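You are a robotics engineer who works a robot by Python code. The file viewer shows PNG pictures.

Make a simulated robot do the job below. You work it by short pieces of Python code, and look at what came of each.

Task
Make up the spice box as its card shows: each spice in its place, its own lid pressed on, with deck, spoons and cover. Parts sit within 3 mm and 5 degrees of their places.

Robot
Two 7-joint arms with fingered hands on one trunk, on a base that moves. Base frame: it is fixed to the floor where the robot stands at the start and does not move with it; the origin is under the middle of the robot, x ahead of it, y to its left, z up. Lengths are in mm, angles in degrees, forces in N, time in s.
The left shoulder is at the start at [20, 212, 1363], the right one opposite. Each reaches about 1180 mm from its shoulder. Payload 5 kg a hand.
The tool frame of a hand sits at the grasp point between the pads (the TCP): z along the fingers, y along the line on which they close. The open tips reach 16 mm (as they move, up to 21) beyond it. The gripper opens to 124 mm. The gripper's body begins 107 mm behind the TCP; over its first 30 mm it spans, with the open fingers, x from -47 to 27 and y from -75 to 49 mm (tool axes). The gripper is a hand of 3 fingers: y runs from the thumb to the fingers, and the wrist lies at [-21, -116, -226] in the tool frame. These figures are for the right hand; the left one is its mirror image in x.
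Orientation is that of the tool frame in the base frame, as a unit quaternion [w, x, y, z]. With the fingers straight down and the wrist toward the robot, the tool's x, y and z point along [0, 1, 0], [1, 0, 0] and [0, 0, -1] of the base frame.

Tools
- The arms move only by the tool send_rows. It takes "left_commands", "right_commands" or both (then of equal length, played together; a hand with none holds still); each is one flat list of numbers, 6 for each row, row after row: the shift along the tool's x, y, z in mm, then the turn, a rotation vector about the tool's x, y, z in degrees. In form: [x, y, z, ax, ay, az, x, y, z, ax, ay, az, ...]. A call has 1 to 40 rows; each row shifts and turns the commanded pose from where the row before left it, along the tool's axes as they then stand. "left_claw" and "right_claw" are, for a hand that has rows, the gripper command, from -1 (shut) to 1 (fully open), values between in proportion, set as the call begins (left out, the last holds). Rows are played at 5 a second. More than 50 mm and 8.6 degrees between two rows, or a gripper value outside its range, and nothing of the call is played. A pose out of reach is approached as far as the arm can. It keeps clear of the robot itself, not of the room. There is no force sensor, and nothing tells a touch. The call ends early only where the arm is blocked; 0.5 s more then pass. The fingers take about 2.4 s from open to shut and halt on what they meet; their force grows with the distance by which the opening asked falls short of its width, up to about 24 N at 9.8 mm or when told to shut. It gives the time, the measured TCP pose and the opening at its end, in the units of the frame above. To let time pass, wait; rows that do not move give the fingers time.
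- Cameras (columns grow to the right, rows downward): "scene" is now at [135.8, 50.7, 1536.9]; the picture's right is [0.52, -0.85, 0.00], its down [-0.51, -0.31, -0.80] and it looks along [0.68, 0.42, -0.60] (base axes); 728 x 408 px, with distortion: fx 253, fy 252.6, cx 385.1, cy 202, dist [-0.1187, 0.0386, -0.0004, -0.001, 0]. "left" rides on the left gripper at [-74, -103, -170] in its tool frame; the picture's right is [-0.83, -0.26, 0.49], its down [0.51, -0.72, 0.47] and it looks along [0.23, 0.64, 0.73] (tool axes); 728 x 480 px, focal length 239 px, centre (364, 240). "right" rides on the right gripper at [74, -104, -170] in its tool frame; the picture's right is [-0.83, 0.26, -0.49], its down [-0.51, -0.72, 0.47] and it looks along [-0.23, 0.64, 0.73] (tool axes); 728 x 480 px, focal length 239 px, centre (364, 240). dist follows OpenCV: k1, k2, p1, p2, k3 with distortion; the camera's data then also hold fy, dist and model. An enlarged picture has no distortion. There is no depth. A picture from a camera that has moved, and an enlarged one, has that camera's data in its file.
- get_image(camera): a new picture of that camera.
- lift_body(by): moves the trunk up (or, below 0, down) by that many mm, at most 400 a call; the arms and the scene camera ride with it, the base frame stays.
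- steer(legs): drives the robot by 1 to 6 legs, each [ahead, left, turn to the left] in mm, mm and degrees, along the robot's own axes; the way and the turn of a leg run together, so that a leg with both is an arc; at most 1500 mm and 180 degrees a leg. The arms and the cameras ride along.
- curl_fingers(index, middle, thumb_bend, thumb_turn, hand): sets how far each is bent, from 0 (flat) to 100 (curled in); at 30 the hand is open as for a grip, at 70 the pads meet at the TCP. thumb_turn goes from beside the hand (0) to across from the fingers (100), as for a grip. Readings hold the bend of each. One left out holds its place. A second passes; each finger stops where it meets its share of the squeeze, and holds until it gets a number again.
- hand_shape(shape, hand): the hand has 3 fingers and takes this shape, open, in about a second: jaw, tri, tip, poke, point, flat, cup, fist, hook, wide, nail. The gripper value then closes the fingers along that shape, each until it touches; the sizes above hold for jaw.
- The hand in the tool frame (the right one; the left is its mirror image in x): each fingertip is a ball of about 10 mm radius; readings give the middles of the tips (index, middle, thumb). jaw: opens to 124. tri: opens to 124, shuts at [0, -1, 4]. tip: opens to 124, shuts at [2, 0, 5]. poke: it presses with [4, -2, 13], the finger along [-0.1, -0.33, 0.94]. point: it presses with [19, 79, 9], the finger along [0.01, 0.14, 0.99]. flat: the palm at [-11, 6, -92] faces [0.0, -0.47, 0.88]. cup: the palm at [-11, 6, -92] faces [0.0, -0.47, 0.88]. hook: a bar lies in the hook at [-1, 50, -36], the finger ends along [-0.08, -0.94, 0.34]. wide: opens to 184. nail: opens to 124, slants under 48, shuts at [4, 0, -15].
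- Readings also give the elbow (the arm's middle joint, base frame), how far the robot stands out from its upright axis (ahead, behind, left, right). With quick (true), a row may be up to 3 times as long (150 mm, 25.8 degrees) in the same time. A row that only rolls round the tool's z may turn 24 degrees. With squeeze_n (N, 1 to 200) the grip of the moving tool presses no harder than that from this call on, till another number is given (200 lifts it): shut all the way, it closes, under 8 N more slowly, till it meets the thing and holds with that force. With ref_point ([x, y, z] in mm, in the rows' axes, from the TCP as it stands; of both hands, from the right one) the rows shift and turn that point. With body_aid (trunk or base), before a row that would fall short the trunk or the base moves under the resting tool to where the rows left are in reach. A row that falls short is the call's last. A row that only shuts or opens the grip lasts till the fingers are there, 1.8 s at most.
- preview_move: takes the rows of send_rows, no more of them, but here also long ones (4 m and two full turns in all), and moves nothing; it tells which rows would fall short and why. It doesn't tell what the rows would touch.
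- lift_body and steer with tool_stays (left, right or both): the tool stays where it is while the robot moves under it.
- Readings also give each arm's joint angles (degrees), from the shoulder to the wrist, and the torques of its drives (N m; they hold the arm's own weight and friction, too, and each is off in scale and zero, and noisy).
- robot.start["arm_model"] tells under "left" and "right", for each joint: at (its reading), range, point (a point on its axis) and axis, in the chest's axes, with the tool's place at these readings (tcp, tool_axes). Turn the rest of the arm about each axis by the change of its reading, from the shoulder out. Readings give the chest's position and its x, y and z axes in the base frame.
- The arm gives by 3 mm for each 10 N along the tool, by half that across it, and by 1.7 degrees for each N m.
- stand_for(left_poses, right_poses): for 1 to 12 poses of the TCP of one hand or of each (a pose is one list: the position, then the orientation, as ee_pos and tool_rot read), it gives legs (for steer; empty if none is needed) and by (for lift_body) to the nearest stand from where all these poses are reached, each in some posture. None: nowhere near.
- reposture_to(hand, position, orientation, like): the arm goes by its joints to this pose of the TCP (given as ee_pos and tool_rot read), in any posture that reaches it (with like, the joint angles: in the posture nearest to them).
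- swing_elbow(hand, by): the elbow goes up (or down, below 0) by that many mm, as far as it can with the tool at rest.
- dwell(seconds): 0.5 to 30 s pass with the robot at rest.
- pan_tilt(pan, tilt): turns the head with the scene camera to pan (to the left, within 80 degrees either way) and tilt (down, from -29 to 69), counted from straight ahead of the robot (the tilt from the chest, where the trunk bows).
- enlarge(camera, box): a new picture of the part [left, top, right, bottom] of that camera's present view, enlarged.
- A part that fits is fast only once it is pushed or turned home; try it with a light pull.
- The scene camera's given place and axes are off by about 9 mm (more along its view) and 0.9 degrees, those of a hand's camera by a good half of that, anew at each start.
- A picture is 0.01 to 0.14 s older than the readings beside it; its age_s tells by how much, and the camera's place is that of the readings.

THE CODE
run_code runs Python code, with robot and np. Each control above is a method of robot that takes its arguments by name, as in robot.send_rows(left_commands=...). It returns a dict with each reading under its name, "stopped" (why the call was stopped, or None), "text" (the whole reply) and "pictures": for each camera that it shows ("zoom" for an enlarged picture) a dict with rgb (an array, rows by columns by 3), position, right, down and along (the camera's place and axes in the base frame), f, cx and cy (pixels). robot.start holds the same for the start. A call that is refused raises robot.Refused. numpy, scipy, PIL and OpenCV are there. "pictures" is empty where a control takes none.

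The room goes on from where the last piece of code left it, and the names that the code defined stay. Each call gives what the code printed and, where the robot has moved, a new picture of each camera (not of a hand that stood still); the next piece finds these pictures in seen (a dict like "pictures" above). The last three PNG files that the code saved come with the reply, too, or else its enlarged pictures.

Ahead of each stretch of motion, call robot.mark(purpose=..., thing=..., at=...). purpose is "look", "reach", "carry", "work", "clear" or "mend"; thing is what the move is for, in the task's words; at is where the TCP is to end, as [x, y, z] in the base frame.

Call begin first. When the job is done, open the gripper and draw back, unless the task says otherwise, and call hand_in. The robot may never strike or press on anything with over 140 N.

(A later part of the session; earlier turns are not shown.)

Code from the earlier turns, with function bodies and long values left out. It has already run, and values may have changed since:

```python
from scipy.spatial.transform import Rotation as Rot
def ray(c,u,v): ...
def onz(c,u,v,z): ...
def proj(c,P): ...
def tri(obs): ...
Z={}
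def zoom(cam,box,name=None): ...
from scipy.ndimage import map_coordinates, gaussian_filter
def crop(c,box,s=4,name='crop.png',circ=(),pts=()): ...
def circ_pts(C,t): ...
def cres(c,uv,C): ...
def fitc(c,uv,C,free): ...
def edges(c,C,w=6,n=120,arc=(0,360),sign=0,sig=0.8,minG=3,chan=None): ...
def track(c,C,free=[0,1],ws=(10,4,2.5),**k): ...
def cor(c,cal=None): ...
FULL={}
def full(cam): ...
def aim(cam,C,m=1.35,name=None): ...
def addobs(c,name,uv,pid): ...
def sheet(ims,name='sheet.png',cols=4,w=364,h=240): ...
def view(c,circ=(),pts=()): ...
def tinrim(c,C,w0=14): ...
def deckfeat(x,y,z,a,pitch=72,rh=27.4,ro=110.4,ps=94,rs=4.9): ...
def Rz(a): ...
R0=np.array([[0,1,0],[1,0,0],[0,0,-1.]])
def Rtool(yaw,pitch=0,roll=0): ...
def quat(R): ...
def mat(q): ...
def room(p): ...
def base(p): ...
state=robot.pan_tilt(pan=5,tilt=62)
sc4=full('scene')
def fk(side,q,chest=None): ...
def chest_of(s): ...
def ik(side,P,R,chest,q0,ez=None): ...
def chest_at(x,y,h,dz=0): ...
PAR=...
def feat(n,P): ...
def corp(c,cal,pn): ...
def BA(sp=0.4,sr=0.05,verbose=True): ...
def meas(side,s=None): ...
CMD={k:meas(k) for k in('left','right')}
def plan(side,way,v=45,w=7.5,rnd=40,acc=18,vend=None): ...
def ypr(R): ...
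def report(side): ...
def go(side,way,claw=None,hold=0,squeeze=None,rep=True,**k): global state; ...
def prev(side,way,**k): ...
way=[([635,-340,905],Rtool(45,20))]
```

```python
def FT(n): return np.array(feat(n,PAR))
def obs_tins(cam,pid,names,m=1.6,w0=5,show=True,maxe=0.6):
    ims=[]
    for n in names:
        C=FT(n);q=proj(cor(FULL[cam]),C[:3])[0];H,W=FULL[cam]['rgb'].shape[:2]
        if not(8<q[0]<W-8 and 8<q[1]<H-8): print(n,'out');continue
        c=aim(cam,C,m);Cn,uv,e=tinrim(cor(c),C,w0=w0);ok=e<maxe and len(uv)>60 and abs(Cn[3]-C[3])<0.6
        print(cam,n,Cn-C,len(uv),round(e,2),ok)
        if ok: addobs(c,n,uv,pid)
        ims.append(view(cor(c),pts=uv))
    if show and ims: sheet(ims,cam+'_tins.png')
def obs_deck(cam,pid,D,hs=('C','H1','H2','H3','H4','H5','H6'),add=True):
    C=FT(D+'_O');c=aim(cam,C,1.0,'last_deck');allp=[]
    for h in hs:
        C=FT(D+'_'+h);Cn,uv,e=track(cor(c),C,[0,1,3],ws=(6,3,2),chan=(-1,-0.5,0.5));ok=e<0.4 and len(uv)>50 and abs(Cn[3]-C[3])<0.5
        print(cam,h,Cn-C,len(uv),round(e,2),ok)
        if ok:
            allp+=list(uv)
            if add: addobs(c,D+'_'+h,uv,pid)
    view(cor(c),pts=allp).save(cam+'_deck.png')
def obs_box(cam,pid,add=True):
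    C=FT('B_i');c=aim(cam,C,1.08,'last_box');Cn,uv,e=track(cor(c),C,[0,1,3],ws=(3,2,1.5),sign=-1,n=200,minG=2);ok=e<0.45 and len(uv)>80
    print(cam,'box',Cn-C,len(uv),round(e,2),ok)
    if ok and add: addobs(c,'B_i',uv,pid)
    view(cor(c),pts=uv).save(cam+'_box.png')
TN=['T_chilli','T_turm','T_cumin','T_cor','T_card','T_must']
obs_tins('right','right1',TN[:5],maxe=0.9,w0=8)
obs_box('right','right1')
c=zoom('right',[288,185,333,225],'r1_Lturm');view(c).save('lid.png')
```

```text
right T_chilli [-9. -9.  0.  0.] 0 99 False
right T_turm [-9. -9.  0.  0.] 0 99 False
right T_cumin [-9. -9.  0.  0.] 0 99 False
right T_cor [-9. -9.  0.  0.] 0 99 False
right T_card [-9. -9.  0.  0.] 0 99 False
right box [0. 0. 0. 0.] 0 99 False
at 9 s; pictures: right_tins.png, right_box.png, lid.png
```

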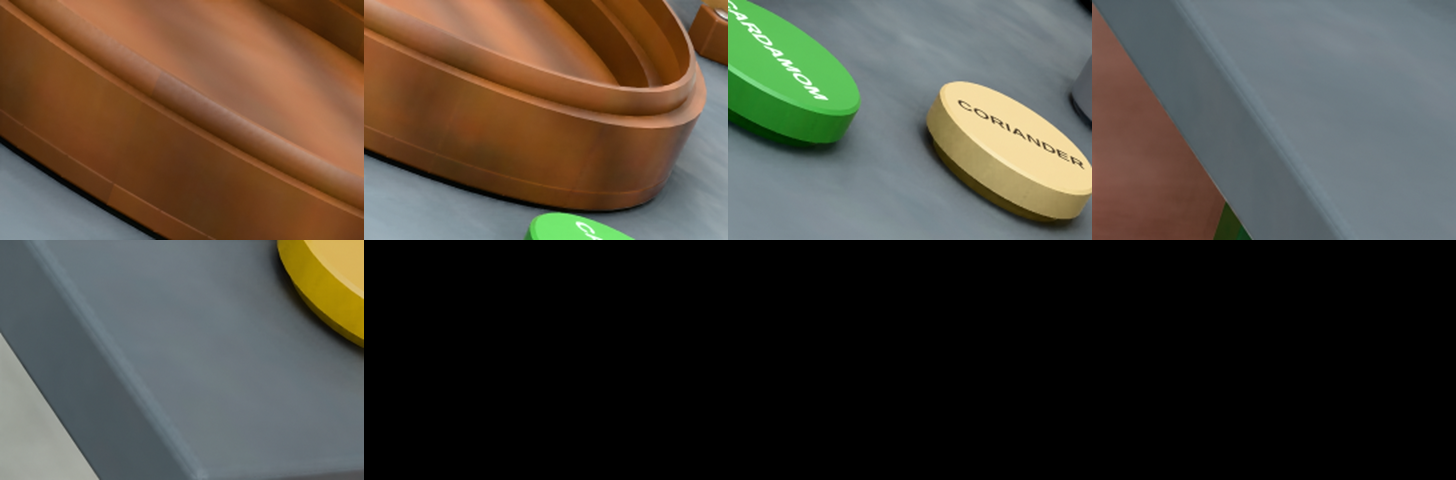

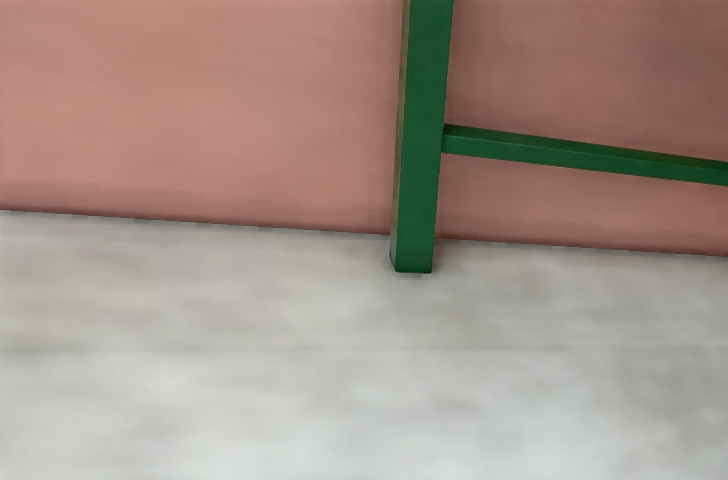

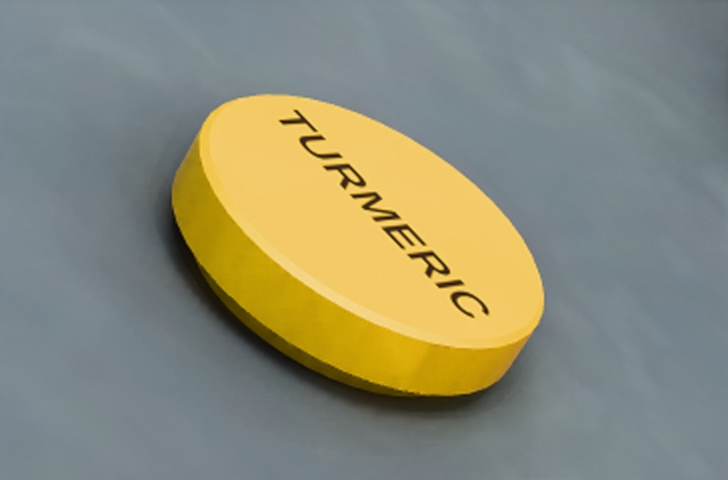

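```python
print(state['pictures'].keys())
def full(cam):
    c=robot.get_image(camera=cam)['pictures'][cam];c['cam']=cam;c['t']=state['time_s'];FULL[cam]=c;return c
def fresh(cam):
    if FULL.get(cam,{}).get('t')!=state['time_s']: full(cam)
    return FULL[cam]
_aim=aim
def aim(cam,C,m=1.35,name=None): fresh(cam);return _aim(cam,C,m,name)
fresh('right')
obs_tins('right','right1',TN[:5],maxe=0.9,w0=8)
obs_box('right','right1')
```

```text
dict_keys([])
right T_chilli [-60425.16 -45131.43      0.    75411.3 ] 0 99 False
right T_turm [ 7.5  -3.75  0.    0.  ] 4 99 False
right T_cumin [-2.4  -5.27  0.   -0.45] 10 0.74 False
right T_cor [-25.58 -24.07   0.    23.93] 2 99 False
right T_card [-5.79  4.05  0.   -0.39] 8 0.53 False
right box [0.26 3.91 0.   2.39] 63 0.86 False
at 9 s; pictures: right_tins.png, right_box.png
```

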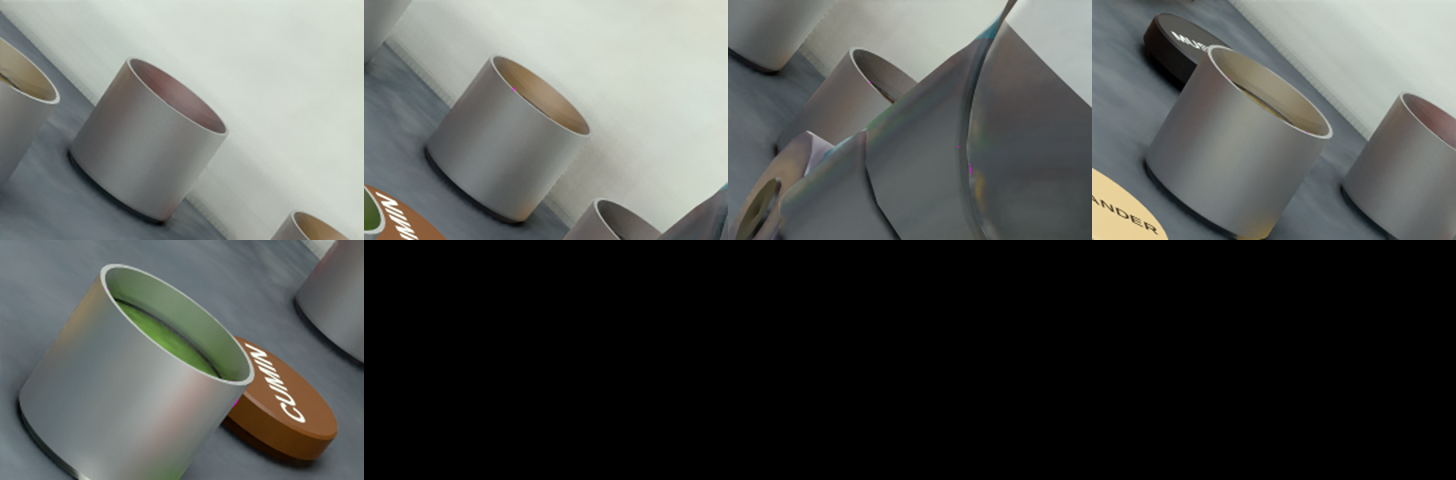

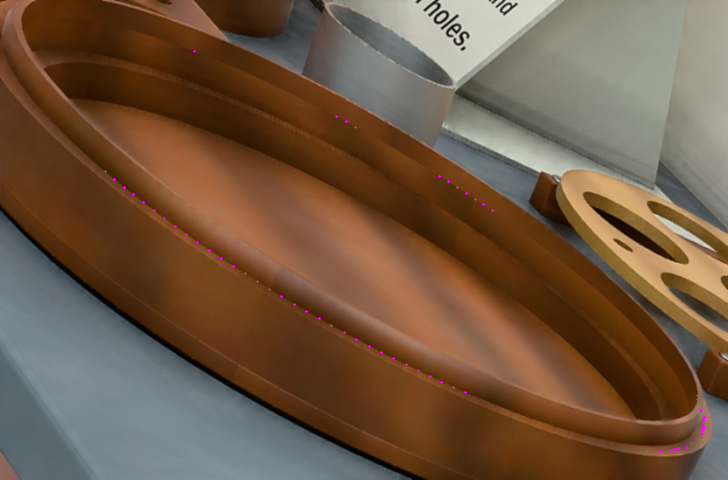

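```python
def search(c,C,score,rng=40,arc=(0,360)):
    t=np.radians(np.linspace(*arc,90,endpoint=False));q=proj(c,circ_pts(C,t));best=(-1e9,0,0)
    for step,n in((2,rng//2),(0.5,4)):
        g=np.arange(-n,n+1)*step;dx,dy=[a.ravel() for a in np.meshgrid(g+best[1],g+best[2])]
        s=map_coordinates(score,[q[None,:,1]+dy[:,None],q[None,:,0]+dx[:,None]],order=1).mean(1);i=s.argmax();best=(s[i],dx[i],dy[i])
    dep=(np.array(C[:3])-c['position'])@c['along']
    return (best[1]*c['right']+best[2]*c['down'])*dep/c['f']
def tinrim(c,C,w0=10,arc=(0,360)):
    C=np.array(C,float);dep=(C[:3]-c['position'])@c['along'];k=c['f']/dep
    img=gaussian_filter(c['rgb'].astype(float).min(2),max(1.0,0.25*k));ridge=(img-gaussian_filter(img,max(4,1.3*k))).clip(-12,12)
    C[:3]+=search(c,C-[0,0,0,0.75],ridge,rng=int(w0*k)+2,arc=arc)
    Ci,uv,e=track(c,C-[0,0,0,1.5],[0,1,3],ws=(max(2,.5*k),2),sign=-1,arc=arc)
    if e<1 and abs(Ci[3]-C[3]+1.5)<0.7: C[:2]=Ci[:2]
    return track(c,C,[0,1,3],ws=(max(2.5,.5*k),2),sign=1,arc=arc)
def obs_box(cam,pid,add=True,w0=8):
    C=FT('B_i');c=aim(cam,C,1.1,'last_box');cc=cor(c);k=c['f']/((C[:3]-cc['position'])@cc['along'])
    img=gaussian_filter(c['rgb'].astype(float)[...,:2].mean(2),1.0);ridge=(img-gaussian_filter(img,4)).clip(-6,6)
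    C1=C.copy();C1[:3]+=search(cc,C+[0,0,0,1.1],ridge,rng=int(w0*k)+2)
    Cn,uv,e=track(cc,C1,[0,1,3],ws=(3,2,1.5),sign=-1,n=200,minG=2);ok=e<0.45 and len(uv)>80
    print(cam,'box',Cn-C,len(uv),round(e,2),ok)
    if ok and add: addobs(c,'B_i',uv,pid)
    view(cc,pts=uv).save(cam+'_box.png')
obs_tins('right','right1',['T_chilli','T_turm','T_cor','T_card'],maxe=0.7,w0=14,m=2)
obs_box('right','right1',w0=14)
```

```text
right T_chilli [-2.73  6.77  5.99 -0.61] 55 0.2 False
right T_turm [-2.77  7.12  5.87 -0.58] 56 0.21 False
right T_cor [-0.53  8.55  5.96  0.05] 95 0.4 True
right T_card [-0.63  8.35  6.01 -0.05] 118 0.36 True
right box [-0.16 10.    6.15  0.11] 161 0.43 True
at 9 s; pictures: right_tins.png, right_box.png
```

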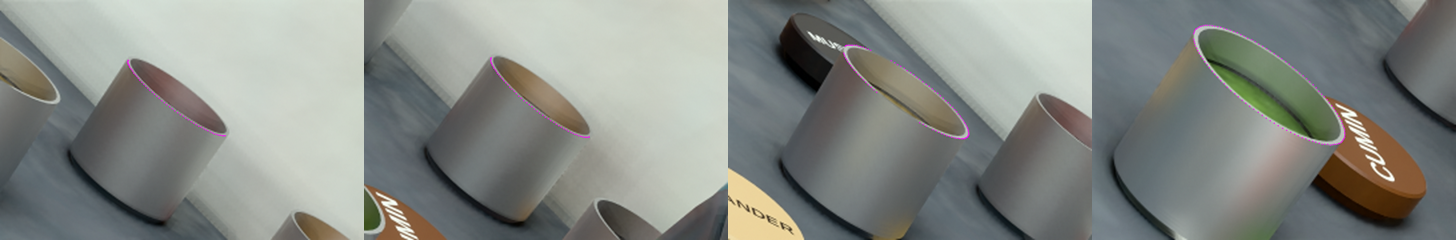

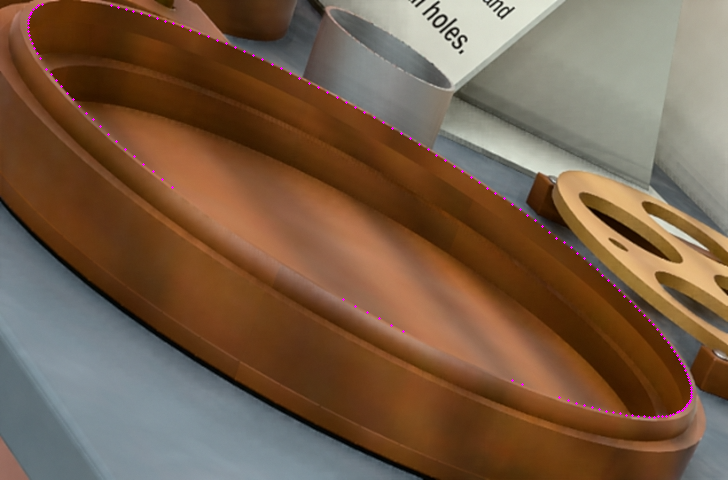

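```python
BA()
for k in ['r0_deck','r1_card']:
    c=Z[k];P,R=meas('right',c['state']);print(R.T@(c['position']-P),R.T@c['along'],R.T@c['right'])
```

```text
zT=861.50(1.9) rT=25.96(0.0) D0x=992.33(1.1) D0y=374.94(1.3) D0z=837.33(1.9) D0a=8.05(0.1) pitch=70.09(0.1) rh=26.64(0.0) ro=107.27(0.1) Bx=737.22(0.9) By=207.02(1.0) Bz=852.60(1.9) Bri=107.88(0.1) T_chillix=1089.09(1.1) T_chilliy=135.49(1.3) T_turmx=1110.49(1.0) T_turmy=37.38(1.3) T_cuminx=1077.93(1.0) T_cuminy=-62.29(1.2) T_corx=951.15(0.9) T_cory=95.52(1.1) T_cardx=871.15(0.8) T_cardy=-78.04(1.0) T_mustx=793.38(1.0) T_musty=386.06(1.1)
scene [-5.09  4.05  6.69  0.29 -0.11 -0.15] [0.73 1.28 1.98 0.04 0.05 0.07]
left [ 4.91 -0.35 -5.27  0.03  0.23 -0.17] [1.11 1.63 1.45 0.06 0.06 0.07]
right [-3.03  1.38 -7.2  -0.11  0.13 -0.36] [1.56 1.02 1.29 0.05 0.05 0.05]
  left0 [ 0.09 -0.01 -0.05  0.    0.   -0.  ] rms 0.26
  right0 [ 0.14 -0.17 -0.38 -0.   -0.04  0.03] rms 0.23
  right1 [-0.19  0.19  0.31 -0.    0.05 -0.03] rms 1.24
  scene1 [-0.01  0.06 -0.11 -0.01  0.03 -0.  ] rms 0.12
  scene2 [-0.02 -0.04  0.12  0.02 -0.03  0.  ] rms 0.26
worst [('right1', 'T_cor', np.float64(2.5)), ('right1', 'T_card', np.float64(0.66)), ('right1', 'B_i', np.float64(0.56)), ('scene2', 'B_i', np.float64(0.42))]
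[  72.36 -104.66 -169.45] [-0.23  0.64  0.73] [-0.83  0.26 -0.49]
[  73.94 -104.12 -170.73] [-0.23  0.64  0.73] [-0.83  0.26 -0.49]
at 9 s; pictures: none, as the robot has not moved
```

```python
BA(sp=0.9,sr=0.2)
robot.mark(purpose='reach',thing='deck',at=[960,347,1100])
state=robot.steer(legs=[[265,10,0]],tool_stays='right')
print(state['text'])
```

```text
zT=861.89(2.2) rT=25.98(0.1) D0x=993.70(1.9) D0y=375.05(1.9) D0z=837.72(2.2) D0a=8.02(0.1) pitch=70.13(0.2) rh=26.65(0.1) ro=107.33(0.2) Bx=738.40(1.4) By=207.15(1.4) Bz=852.97(2.2) Bri=107.94(0.2) T_chillix=1090.42(1.8) T_chilliy=135.43(1.9) T_turmx=1111.78(1.8) T_turmy=37.26(1.9) T_cuminx=1079.16(1.7) T_cuminy=-62.45(1.8) T_corx=952.39(1.5) T_cory=95.50(1.6) T_cardx=872.28(1.4) T_cardy=-78.12(1.5) T_mustx=794.67(1.6) T_musty=386.26(1.7)
scene [-4.97  2.93  6.36  0.27 -0.09 -0.12] [1.2  1.56 2.31 0.14 0.15 0.17]
left [ 3.87 -1.24 -4.77  0.03  0.18 -0.12] [1.57 1.87 1.86 0.18 0.18 0.19]
right [-2.24  0.73 -6.78 -0.11  0.12 -0.3 ] [1.73 1.33 1.61 0.14 0.14 0.14]
  left0 [ 0.35 -0.11 -0.24  0.01  0.06 -0.04] rms 0.25
  right0 [-0.09 -0.5  -0.65 -0.02 -0.03 -0.01] rms 0.22
  right1 [-0.11  0.56  0.3  -0.02  0.06 -0.08] rms 0.35
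  scene1 [ 0.11  0.05 -0.11 -0.01  0.04 -0.01] rms 0.11
  scene2 [-0.27  0.05  0.19  0.04 -0.04 -0.  ] rms 0.26
worst [('scene2', 'B_i', np.float64(0.43)), ('right1', 'T_cor', np.float64(0.42)), ('right1', 'B_i', np.float64(0.41)), ('scene2', 'T_must', np.float64(0.4))]
time_s: 12.6
left_ee_pos: [820.6, 342.2, 1100.0]
left_tool_rot: [-0.001, 0.707, 0.708, 0.0]
left_gripper_width: 123.4
left_shape: jaw
left_bend: [30.0, 30.0, 30.0, 97.0]
left_fingertips: [[-8.6, 70.5, 3.8], [15.4, 71.3, 4.7], [0.4, -71.6, 2.0]]
left_joint angles: [46.8, 47.5, -20.5, 112.0, 43.0, -89.6, 29.8]
left_joint torques: [31.25, 19.56, 11.69, 7.71, -0.74, 1.27, 0.15]
left_elbow: [371.5, 556.9, 1110.6]
right_ee_pos: [630.8, -339.3, 903.8]
right_tool_rot: [0.067, 0.376, 0.91, 0.159]
right_gripper_width: 123.8
right_shape: jaw
right_bend: [30.0, 30.0, 30.0, 97.0]
right_fingertips: [[9.2, 70.4, 4.4], [-16.8, 72.1, 5.2], [0.4, -72.7, 2.5]]
right_joint angles: [117.4, 83.5, -147.8, 117.3, -157.3, -6.0, -136.2]
right_joint torques: [20.17, -10.49, 15.77, 4.68, 0.36, -1.75, 0.31]
right_elbow: [228.6, -682.3, 1353.7]
trunk travel left (down, up): [-545.0, 19.0]
robot x, y, heading: [128.4, 7.0, 0.1]
stands out: [786.0, 260.0, 653.0, 769.0]
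chest position: [132.6, 4.1, 1367.0]
chest axes: [[0.9809, 0.0, -0.1945], [0.0, 1.0, 0.0001], [0.1945, -0.0001, 0.9809]]
head pan, tilt: [5.0, 62.0]
cut short: leg 1
at 13 s; pictures: scene, left
```

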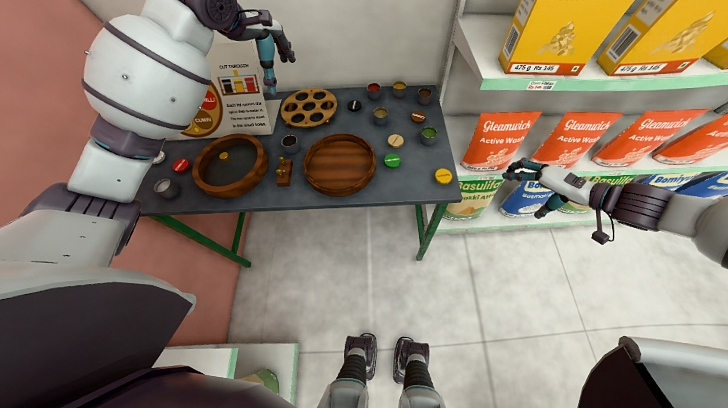

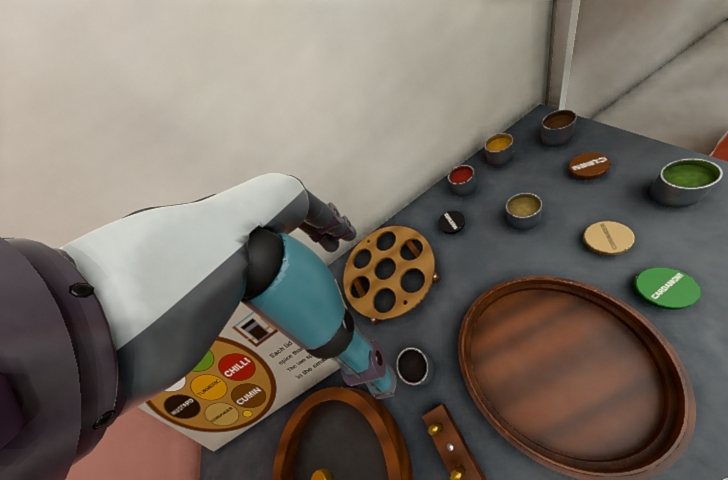

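```python
fresh('left');obs_tins('left','left1',TN);obs_deck('left','left1','D0');obs_box('left','left1')
fresh('scene');obs_tins('scene','scene3',TN,show=False);obs_deck('scene','scene3','D0');obs_box('scene','scene3')
BA(sp=0.9,sr=0.15)
robot.mark(purpose='mend',thing='right elbow, which cut the drive short',at=[631,-340,904])
state=robot.swing_elbow(hand='right',by=-330);report('right')
```

```text
left T_chilli [-0.32  1.5   0.54  0.03] 114 0.35 True
left T_turm [-0.39  1.59  0.52  0.01] 119 0.28 True
left T_cumin [-0.38  1.52  0.37  0.04] 91 0.21 True
left T_cor [-0.49  1.51  0.43  0.02] 119 0.26 True
left T_card [-0.51  1.68  0.47 -0.01] 120 0.25 True
left T_must [-0.7   1.5   0.35  0.08] 120 0.12 True
left C [-0.11  1.77  0.    0.06] 114 0.15 True
left H1 [-0.09  1.96  0.    0.05] 114 0.14 True
left H2 [0.11 1.94 0.   0.04] 115 0.14 True
left H3 [0.08 1.75 0.   0.04] 115 0.13 True
left H4 [-0.12  1.6   0.    0.04] 116 0.16 True
left H5 [-0.28  1.63  0.    0.05] 114 0.16 True
left H6 [-0.28  1.77  0.    0.06] 115 0.17 True
left box [-0.52  1.3   0.15  0.12] 200 0.15 True
scene T_chilli [-0.7  -0.71 -0.12 -0.02] 120 0.2 True
scene T_turm [-0.64 -0.72 -0.19 -0.  ] 117 0.16 True
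scene T_cumin [-0.59 -0.72 -0.18 -0.01] 120 0.13 True
scene T_cor [-0.59 -0.74 -0.12 -0.01] 120 0.15 True
scene T_card [-0.5  -0.67 -0.17 -0.  ] 120 0.18 True
scene T_must [-0.53 -0.76 -0.05 -0.01] 120 0.18 True
scene C [-0.73 -0.98  0.    0.04] 118 0.12 True
scene H1 [-0.7  -1.    0.    0.04] 118 0.12 True
scene H2 [-0.85 -1.06  0.    0.03] 120 0.11 True
scene H3 [-0.9  -1.05  0.    0.04] 120 0.12 True
scene H4 [-0.79 -0.96  0.    0.03] 119 0.13 True
scene H5 [-0.63 -0.9   0.    0.05] 118 0.13 True
scene H6 [-0.59 -0.91  0.    0.04] 120 0.14 True
scene box [-0.47 -0.68 -0.22  0.09] 200 0.12 True
zT=862.01(2.1) rT=25.97(0.1) D0x=993.12(1.8) D0y=375.05(1.8) D0z=837.87(2.1) D0a=8.04(0.1) pitch=70.10(0.1) rh=26.66(0.1) ro=107.29(0.2) Bx=738.00(1.3) By=207.14(1.4) Bz=853.06(2.1) Bri=107.94(0.2) T_chillix=1089.98(1.7) T_chilliy=135.60(1.8) T_turmx=1111.36(1.7) T_turmy=37.49(1.8) T_cuminx=1078.79(1.6) T_cuminy=-62.23(1.7) T_corx=951.97(1.5) T_cory=95.64(1.6) T_cardx=871.97(1.3) T_cardy=-77.98(1.4) T_mustx=794.13(1.6) T_musty=386.21(1.6)
scene [-5.08  3.1   6.43  0.28 -0.1  -0.14] [1.09 1.47 2.18 0.09 0.1  0.13]
left [ 4.3  -1.38 -4.56  0.02  0.24 -0.15] [1.5  1.82 1.76 0.11 0.11 0.13]
right [-2.32  0.77 -6.89 -0.1   0.12 -0.34] [1.68 1.31 1.56 0.11 0.12 0.12]
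  left0 [ 0.15  0.32 -0.69  0.01 -0.01 -0.03] rms 0.25
  left1 [ 0.24 -0.44  0.46 -0.01  0.05  0.  ] rms 0.2
  right0 [-0.15 -0.4  -0.7  -0.01 -0.03  0.  ] rms 0.24
  right1 [-0.06  0.47  0.35 -0.01  0.05 -0.07] rms 0.36
  scene1 [ 0.13  0.1  -0.14 -0.02  0.04  0.  ] rms 0.11
  scene2 [-0.15  0.12  0.2   0.03 -0.03 -0.  ] rms 0.25
  scene3 [-0.14 -0.12  0.02  0.01 -0.01 -0.01] rms 0.18
worst [('right1', 'B_i', np.float64(0.45)), ('scene2', 'T_must', np.float64(0.43)), ('right1', 'T_cor', np.float64(0.43)), ('right0', 'T_cor', np.float64(0.38))]
t=13.1 stopped=None right P=[ 630.5 -339.2  904. ] ypr=[45.13 19.88 -0.14] meas-cmd=[-4.5  0.8 -1. ] w=123.8 elbow(room)=[ 131. -707. 1354.] q=[117.4, 83.5, -147.8, 117.3, -157.3, -6.0, -136.2]
  tips [[9.2, 70.4, 4.4], [-16.8, 72.1, 5.2], [0.4, -72.7, 2.5]] chest [132.2, 4.1, 1367.0]
at 13 s; pictures: scene, left_box.png, scene_deck.png, scene_box.png
```

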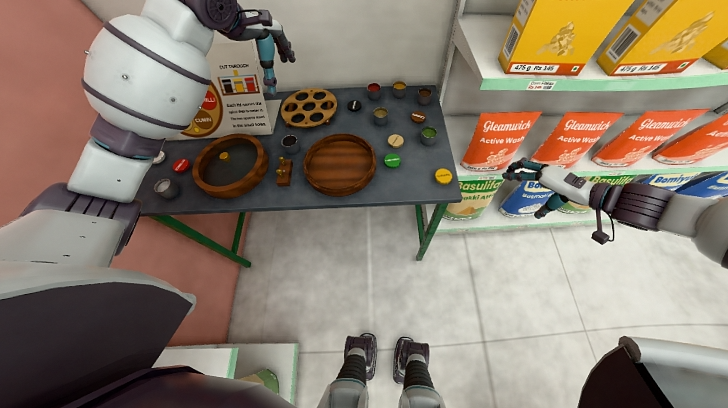

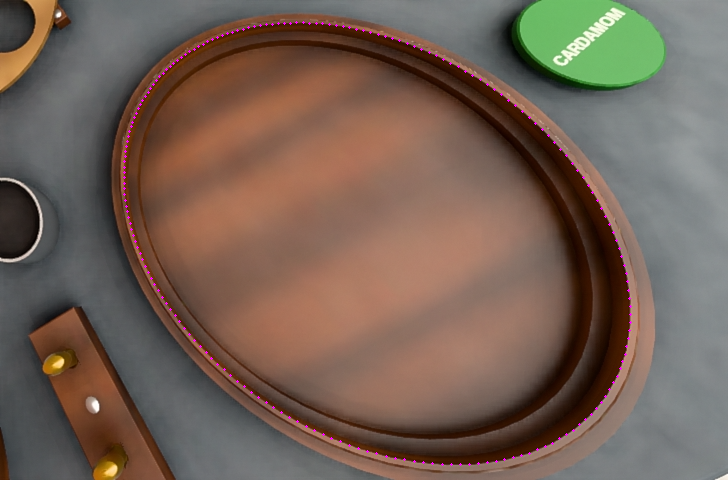

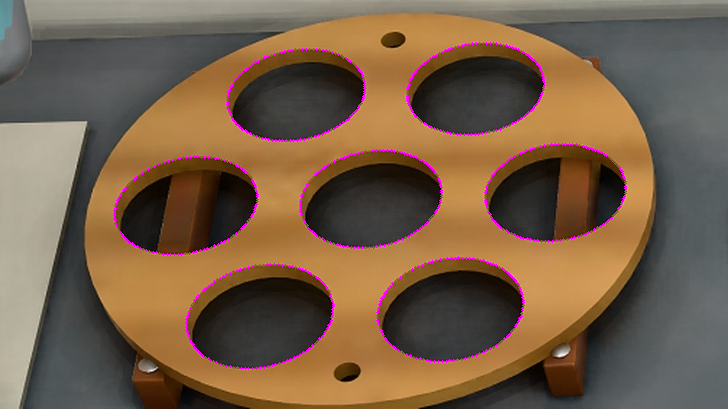

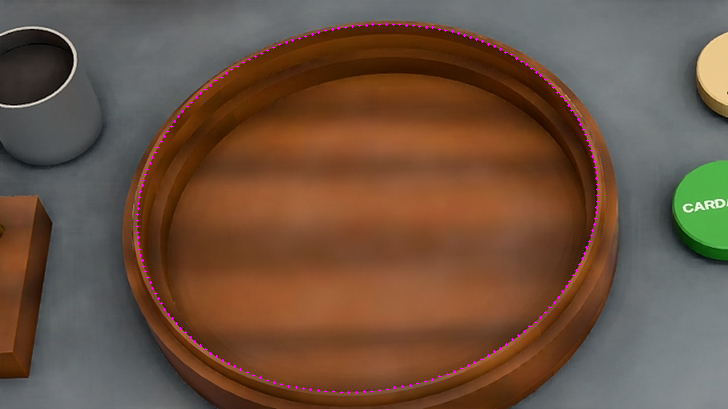

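```python
print(state['text'][-300:])
ch=chest_of(state)
for q0 in([20,30,-20,125,-150,70,-130],[0,20,10,125,-120,80,-170],[30,50,-40,125,-160,60,-120],[0,30,0,125,30,-70,30]):
  for ez in (950,1100):
    q,e,pts=ik('right',np.array([505,-345,904]),Rtool(45,20),ch,np.array(q0,float),ez=ez);print(q.round(),round(e,1),pts[3].round(),pts[5].round())
print(robot.preview_move(right_commands=[float(x) for x in [*(meas('right')[1].T@[-130,0,0]),0,0,0]])['text'])
```

```text
oached as far as the arm can: row 1
trunk travel left (down, up): [-545.0, 19.0]
robot x, y, heading: [128.4, 7.0, 0.1]
stands out: [786.0, 260.0, 653.0, 768.0]
chest position: [132.2, 4.1, 1367.0]
chest axes: [[0.981, 0.0, -0.1941], [0.0, 1.0, 0.0], [0.1941, 0.0, 0.981]]
head pan, tilt: [5.0, 62.0]
[ -63.   79.   27.  128. -161.   -2. -148.] 29.6 [  90. -681. 1313.] [ 384. -472. 1054.]
[ -63.   79.   27.  128. -161.   -2. -148.] 29.6 [  91. -681. 1313.] [ 384. -472. 1054.]
[ -63.   79.   28.  130. -140.    1. -169.] 30.2 [  87. -680. 1312.] [ 383. -464. 1063.]
[ -63.   79.   28.  130. -140.    1. -169.] 30.2 [  87. -680. 1312.] [ 383. -464. 1063.]
[  82.   98. -118.  128. -161.   -6. -144.] 1.7 [ 110. -686. 1360.] [ 388. -491. 1075.]
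[  81.   98. -117.  128. -161.   -6. -144.] 1.1 [ 111. -686. 1361.] [ 388. -491. 1075.]
[-15.  19.  33. 128.  78. -77. -54.] 0.0 [ -21. -380.  950.] [ 389. -492. 1076.]
[-32.  45.  25. 128.  89. -46. -50.] 0.0 [ -49. -554. 1099.] [ 389. -492. 1076.]
right hand would fall short: row 1 (row 1: joint 3, 5 at its end (1 is at the shoulder); short by 109.0 mm and 0.0 degrees; another posture of the arm reaches the last pose; with body_aid the robot looks for a place from which the rows are in reach)
right fingertips at the last pose, as now bent (base frame): [[543.0, -285.0, 924.0], [562.0, -301.0, 923.0], [454.0, -387.0, 877.0]]
at 13 s; pictures: scene
```

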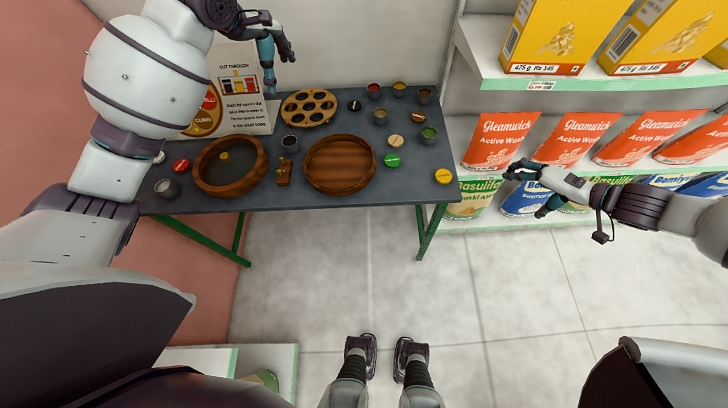

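```python
CMD['right']=meas('right');CMD['left']=meas('left')
for P,y,pt in(([505,-345,904],20,20),([505,-345,904],25,0),([510,-400,950],25,20),([510,-420,950],35,10),([510,-345,950],15,10),([520,-450,904],45,20),([505,-380,960],30,0)):
    R=Rtool(y,pt);Pf=np.array(P)+[135,5,0]
    cam=dict(position=Pf+R@[74,-104,-170],right=R@[-.83,.26,-.49],down=R@[-.51,-.72,.47],along=R@[-.23,.64,.73],f=239,cx=364,cy=240)
    q,e,pts=ik('right',np.array(P),R,ch,np.array([30,50,-40,125,-150,60,-120.]),ez=1100)
    print(P,y,pt,proj(cam,[[738,207,860],[738,320,860],[630,207,860]]).round().tolist(),q.round(),round(e,1),pts[3].round());prev('right',[(P,R)])
```

```text
[505, -345, 904] 20 20 [[97.0, 27.0], [48.0, -16.0], [-35.0, -19.0]] [ -43.   51.   20.  137. -144.   25. -169.] 0.4 [ -67. -586. 1165.]
5 right hand would fall short: row 2, 3, 4, 5 (row 2: the arm can't take that pose from this posture; short by 24.0 mm and 5.0 degrees; another posture of the arm reaches the last pose; with body_aid the robot looks for a place from which the rows are in reach)
right fingertips at the last pose, as now bent (base frame): [[567.0, -313.0, 924.0], [577.0, -336.0, 923.0], [443.0, -368.0, 877.0]]
[505, -345, 904] 25 0 [[146.0, -40.0], [100.0, -94.0], [29.0, -75.0]] [ 116.   98. -144.  137. -146.   34. -142.] 0.4 [ 117. -684. 1323.]
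6 right hand would fall short: row 2, 3 (row 2: joint 3, 5 at its end (1 is at the shoulder); short by 24.0 mm and 5.0 degrees; another posture of the arm reaches the last pose; with body_aid the robot looks for a place from which the rows are in reach)
right fingertips at the last pose, as now bent (base frame): [[566.0, -307.0, 900.0], [578.0, -329.0, 899.0], [441.0, -376.0, 901.0]]
[510, -400, 950] 25 20 [[115.0, 54.0], [81.0, 19.0], [11.0, 20.0]] [ -63.   63.   40.  135. -132.   14. -169.] 9.2 [ -31. -644. 1283.]
5 right hand would fall short: row 2, 3 (row 2: joint 3, 5 at its end (1 is at the shoulder); short by 36.0 mm and 5.0 degrees; another posture of the arm reaches the last pose; with body_aid the robot looks for a place from which the rows are in reach)
right fingertips at the last pose, as now bent (base frame): [[569.0, -363.0, 970.0], [581.0, -385.0, 969.0], [450.0, -428.0, 923.0]]
[510, -420, 950] 35 10 [[193.0, 39.0], [172.0, 9.0], [119.0, 12.0]] [  37.  106.  -71.  130. -161.   -0. -129.] 1.7 [ 117. -676. 1460.]
5 right hand would fall short: row 1, 2, 3, 4, 5 (row 1: joint 3, 5 at its end (1 is at the shoulder); short by 14.0 mm and 1.0 degrees; another posture of the arm reaches the last pose; with body_aid the robot looks for a place from which the rows are in reach)
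right fingertips at the last pose, as now bent (base frame): [[564.0, -372.0, 958.0], [579.0, -392.0, 957.0], [453.0, -461.0, 935.0]]
[510, -345, 950] 15 10 [[51.0, 12.0], [-16.0, -46.0], [-104.0, -19.0]] [ 119.  107. -144.  141. -157.   33. -131.] 13.1 [  46. -671. 1298.]
6 every row is in reach
right fingertips at the last pose, as now bent (base frame): [[577.0, -318.0, 958.0], [584.0, -342.0, 957.0], [443.0, -363.0, 935.0]]
[520, -450, 904] 45 20 [[235.0, 75.0], [222.0, 56.0], [180.0, 47.0]] [  45.  101.  -84.  117. -161.  -21. -140.] 1.1 [ 126. -684. 1409.]
6 right hand would fall short: row 1, 2, 3, 4, 5, 6 (row 1: joint 3, 5 at its end (1 is at the shoulder); short by 6.0 mm and 0.0 degrees; another posture of the arm reaches the last pose; with body_aid the robot looks for a place from which the rows are in reach)
right fingertips at the last pose, as now bent (base frame): [[563.0, -396.0, 924.0], [581.0, -412.0, 923.0], [474.0, -497.0, 877.0]]
[505, -380, 960] 30 0 [[178.0, 3.0], [147.0, -40.0], [91.0, -19.0]] [ 111.  105. -128.  137. -120.   37. -169.] 2.4 [  58. -677. 1325.]
5 right hand would fall short: row 1, 2, 3, 4, 5 (row 1: joint 3, 5 at its end (1 is at the shoulder); short by 14.0 mm and 2.0 degrees; another posture of the arm reaches the last pose; with body_aid the robot looks for a place from which the rows are in reach)
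right fingertips at the last pose, as now bent (base frame): [[563.0, -337.0, 956.0], [576.0, -358.0, 954.0], [444.0, -416.0, 957.0]]
at 13 s; pictures: scene
```

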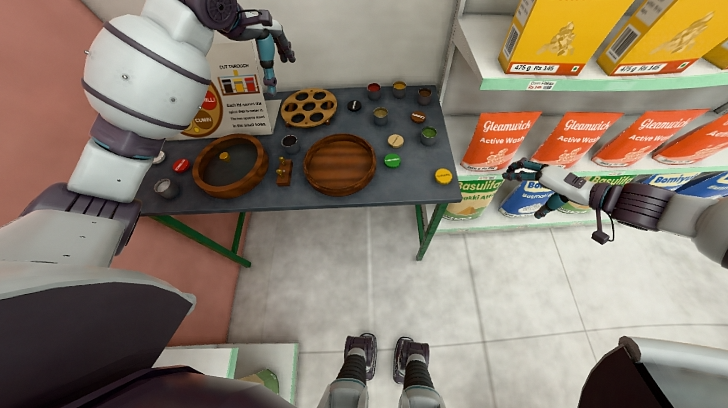

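```python
robot.mark(purpose='reach',thing='deck',at=[960,215,1100])
state=robot.steer(legs=[[94,8,-10]])
print(state['text'])
CMD={k:meas(k) for k in('left','right')}
```

```text
time_s: 14.8
left_ee_pos: [961.5, 217.2, 1101.2]
left_tool_rot: [0.0, 0.766, 0.643, 0.001]
left_gripper_width: 124.0
left_shape: jaw
left_bend: [30.0, 30.0, 30.0, 97.0]
left_fingertips: [[-8.6, 70.5, 3.8], [16.1, 72.1, 5.4], [0.4, -71.6, 2.0]]
left_joint angles: [46.9, 47.5, -20.5, 112.0, 43.0, -89.7, 29.8]
left_joint torques: [30.16, 18.28, 11.64, 9.21, -0.76, 1.33, 0.14]
left_elbow: [559.2, 511.1, 1115.4]
right_ee_pos: [656.3, -421.1, 903.5]
right_tool_rot: [0.079, 0.453, 0.875, 0.153]
right_gripper_width: 123.8
right_shape: jaw
right_bend: [30.0, 30.0, 30.0, 97.0]
right_fingertips: [[9.2, 70.4, 4.4], [-16.8, 72.1, 5.2], [0.4, -72.7, 2.5]]
right_joint angles: [117.4, 83.5, -147.9, 117.3, -157.4, -6.0, -136.2]
right_joint torques: [18.51, -9.41, 16.09, 4.37, 0.27, -1.57, 0.32]
right_elbow: [204.0, -689.5, 1354.0]
trunk travel left (down, up): [-545.0, 18.0]
robot x, y, heading: [225.6, 0.5, -9.9]
stands out: [786.0, 260.0, 653.0, 769.0]
chest position: [224.4, 5.2, 1366.4]
chest axes: [[0.9661, -0.1708, -0.1937], [0.1741, 0.9847, 0.0001], [0.1907, -0.0338, 0.9811]]
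head pan, tilt: [5.0, 62.0]
at 15 s; pictures: scene, right, left
```

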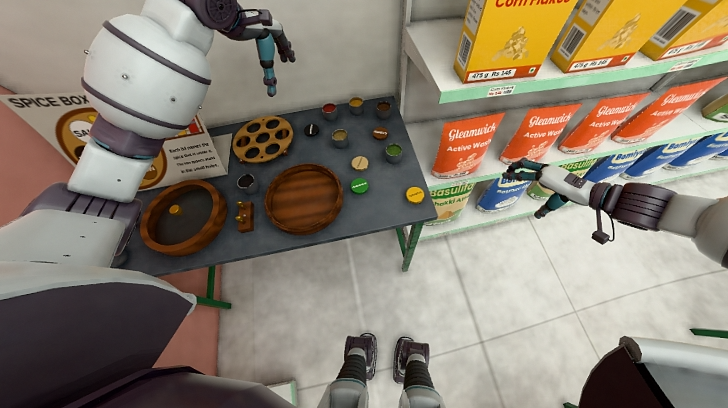

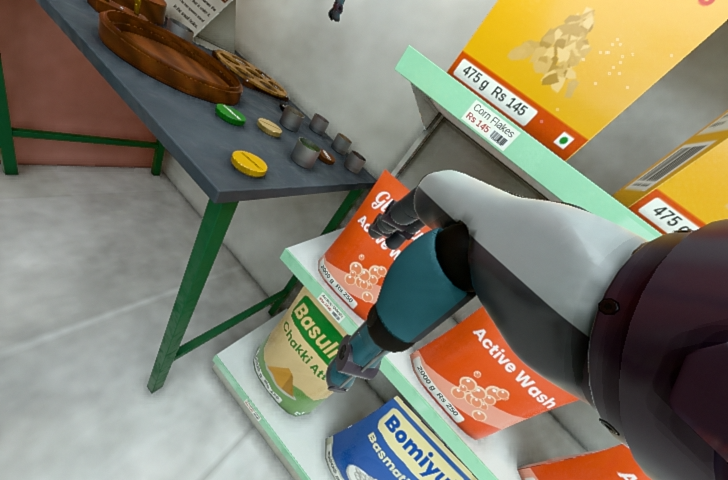

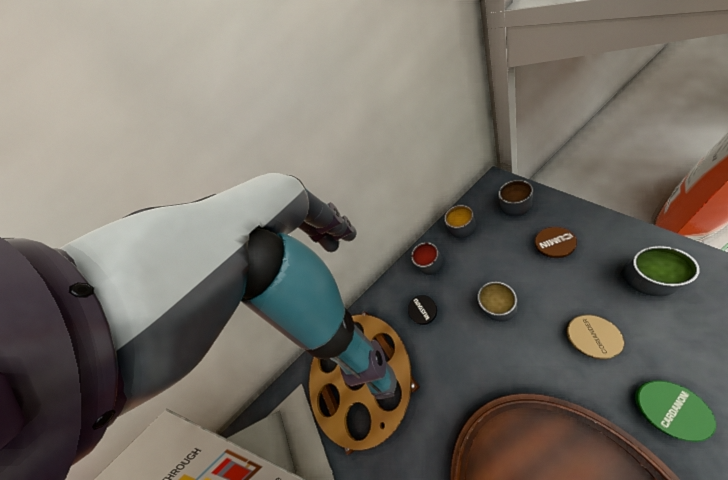

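```python
fresh('left');obs_tins('left','left2',TN[:5]);obs_deck('left','left2','D0',hs=('H6','H1'))
fresh('scene');obs_tins('scene','scene4',TN,show=False);obs_deck('scene','scene4','D0');obs_box('scene','scene4')
fresh('right');obs_tins('right','right2',['T_cor','T_card','T_cumin','T_turm'],show=False,m=2)
BA(sp=0.9,sr=0.15)
c1=zoom('left',[565,310,627,362],'l2_Lcor');c2=zoom('right',[250,110,290,144],'r2_Lcor');c3=zoom('scene',[345,150,377,176],'s4_Lcor')
c4=zoom('right',[285,130,330,175],'r2_Tcard')
sheet([view(c) for c in(c1,c2,c3,c4)],'a.png',cols=2,w=728,h=480)
```

```text
left T_chilli [-0.46  1.56  0.28 -0.02] 120 0.19 True
left T_turm [-0.48  1.66  0.29 -0.05] 119 0.22 True
left T_cumin [-0.58  1.91  0.22 -0.02] 120 0.23 True
left T_cor [-0.19  1.74  0.42 -0.04] 120 0.16 True
left T_card [-0.28  2.3   0.53 -0.02] 120 0.2 True
left H6 [-0.53 -0.5   0.   -1.61] 100 0.87 False
left H1 [-0.71 -0.92  0.   -1.91] 101 0.94 False
scene T_chilli [-0.18 -0.02  0.06  0.04] 120 0.15 True
scene T_turm [-0.18 -0.2   0.12  0.04] 120 0.18 True
scene T_cumin [-0.14 -0.34  0.06  0.04] 120 0.17 True
scene T_cor [-0.38 -0.14 -0.    0.04] 120 0.15 True
scene T_card [-0.48 -0.29 -0.05  0.04] 120 0.19 True
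scene T_must [-0.56  0.24 -0.1   0.04] 120 0.17 True
scene C [-0.56  0.14  0.    0.1 ] 118 0.15 True
scene H1 [-0.6   0.16  0.    0.09] 118 0.13 True
scene H2 [-0.39  0.18  0.    0.09] 120 0.13 True
scene H3 [-0.35  0.14  0.    0.09] 119 0.14 True
scene H4 [-0.53  0.11  0.    0.09] 120 0.16 True
scene H5 [-0.73  0.09  0.    0.09] 120 0.15 True
scene H6 [-0.76  0.11  0.    0.09] 120 0.14 True
scene box [-0.64  0.12 -0.24  0.22] 200 0.16 True
right T_cor [1.29 0.46 1.02 0.03] 112 0.68 False
right T_card [ 0.9   0.18  0.87 -0.02] 108 0.57 True
right T_cumin [-0.01 -0.06  1.24 -0.1 ] 57 0.7 False
right T_turm [-1.26 -1.22  1.53 -0.58] 57 0.24 False
zT=862.00(2.1) rT=25.97(0.0) D0x=992.77(1.6) D0y=376.29(1.8) D0z=837.82(2.1) D0a=8.09(0.1) pitch=70.09(0.1) rh=26.66(0.1) ro=107.26(0.2) Bx=737.87(1.2) By=208.17(1.3) Bz=853.04(2.1) Bri=107.91(0.2) T_chillix=1089.79(1.6) T_chilliy=137.00(1.7) T_turmx=1111.27(1.5) T_turmy=38.93(1.7) T_cuminx=1078.79(1.5) T_cuminy=-60.76(1.6) T_corx=951.88(1.4) T_cory=96.90(1.5) T_cardx=872.06(1.2) T_cardy=-76.71(1.3) T_mustx=793.84(1.5) T_musty=387.25(1.6)
scene [-5.52  2.64  7.1   0.27 -0.13 -0.19] [1.   1.43 2.04 0.08 0.09 0.11]
left [ 4.   -1.11 -4.54 -0.01  0.2  -0.2 ] [1.44 1.8  1.65 0.1  0.1  0.11]
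right [-2.58  0.07 -7.07 -0.13  0.04 -0.35] [1.61 1.28 1.46 0.1  0.1  0.1 ]
  left0 [-0.16  0.61 -0.5   0.02 -0.   -0.02] rms 0.27
  left1 [-0.17 -0.05  0.66 -0.    0.06  0.01] rms 0.22
  left2 [ 0.69 -0.66 -0.39 -0.02 -0.02 -0.03] rms 0.25
  right0 [-0.73 -0.26 -0.41  0.05  0.02 -0.02] rms 0.26
  right1 [-0.12  0.42  1.26  0.04  0.1  -0.07] rms 0.37
  right2 [ 0.62 -0.15 -1.21 -0.12 -0.11  0.03] rms 0.21
  scene1 [ 0.29  0.21 -0.29 -0.01  0.06  0.  ] rms 0.12
  scene2 [-0.16  0.37 -0.15  0.03 -0.03 -0.01] rms 0.22
  scene3 [-0.27  0.17 -0.34  0.02 -0.01 -0.01] rms 0.18
  scene4 [-0.03 -0.66  0.87 -0.02 -0.03  0.  ] rms 0.21
worst [('right1', 'B_i', np.float64(0.46)), ('right1', 'T_cor', np.float64(0.42)), ('right0', 'T_cor', np.float64(0.39)), ('left1', 'T_chilli', np.float64(0.38))]
at 15 s; pictures: scene_deck.png, scene_box.png, a.png
```

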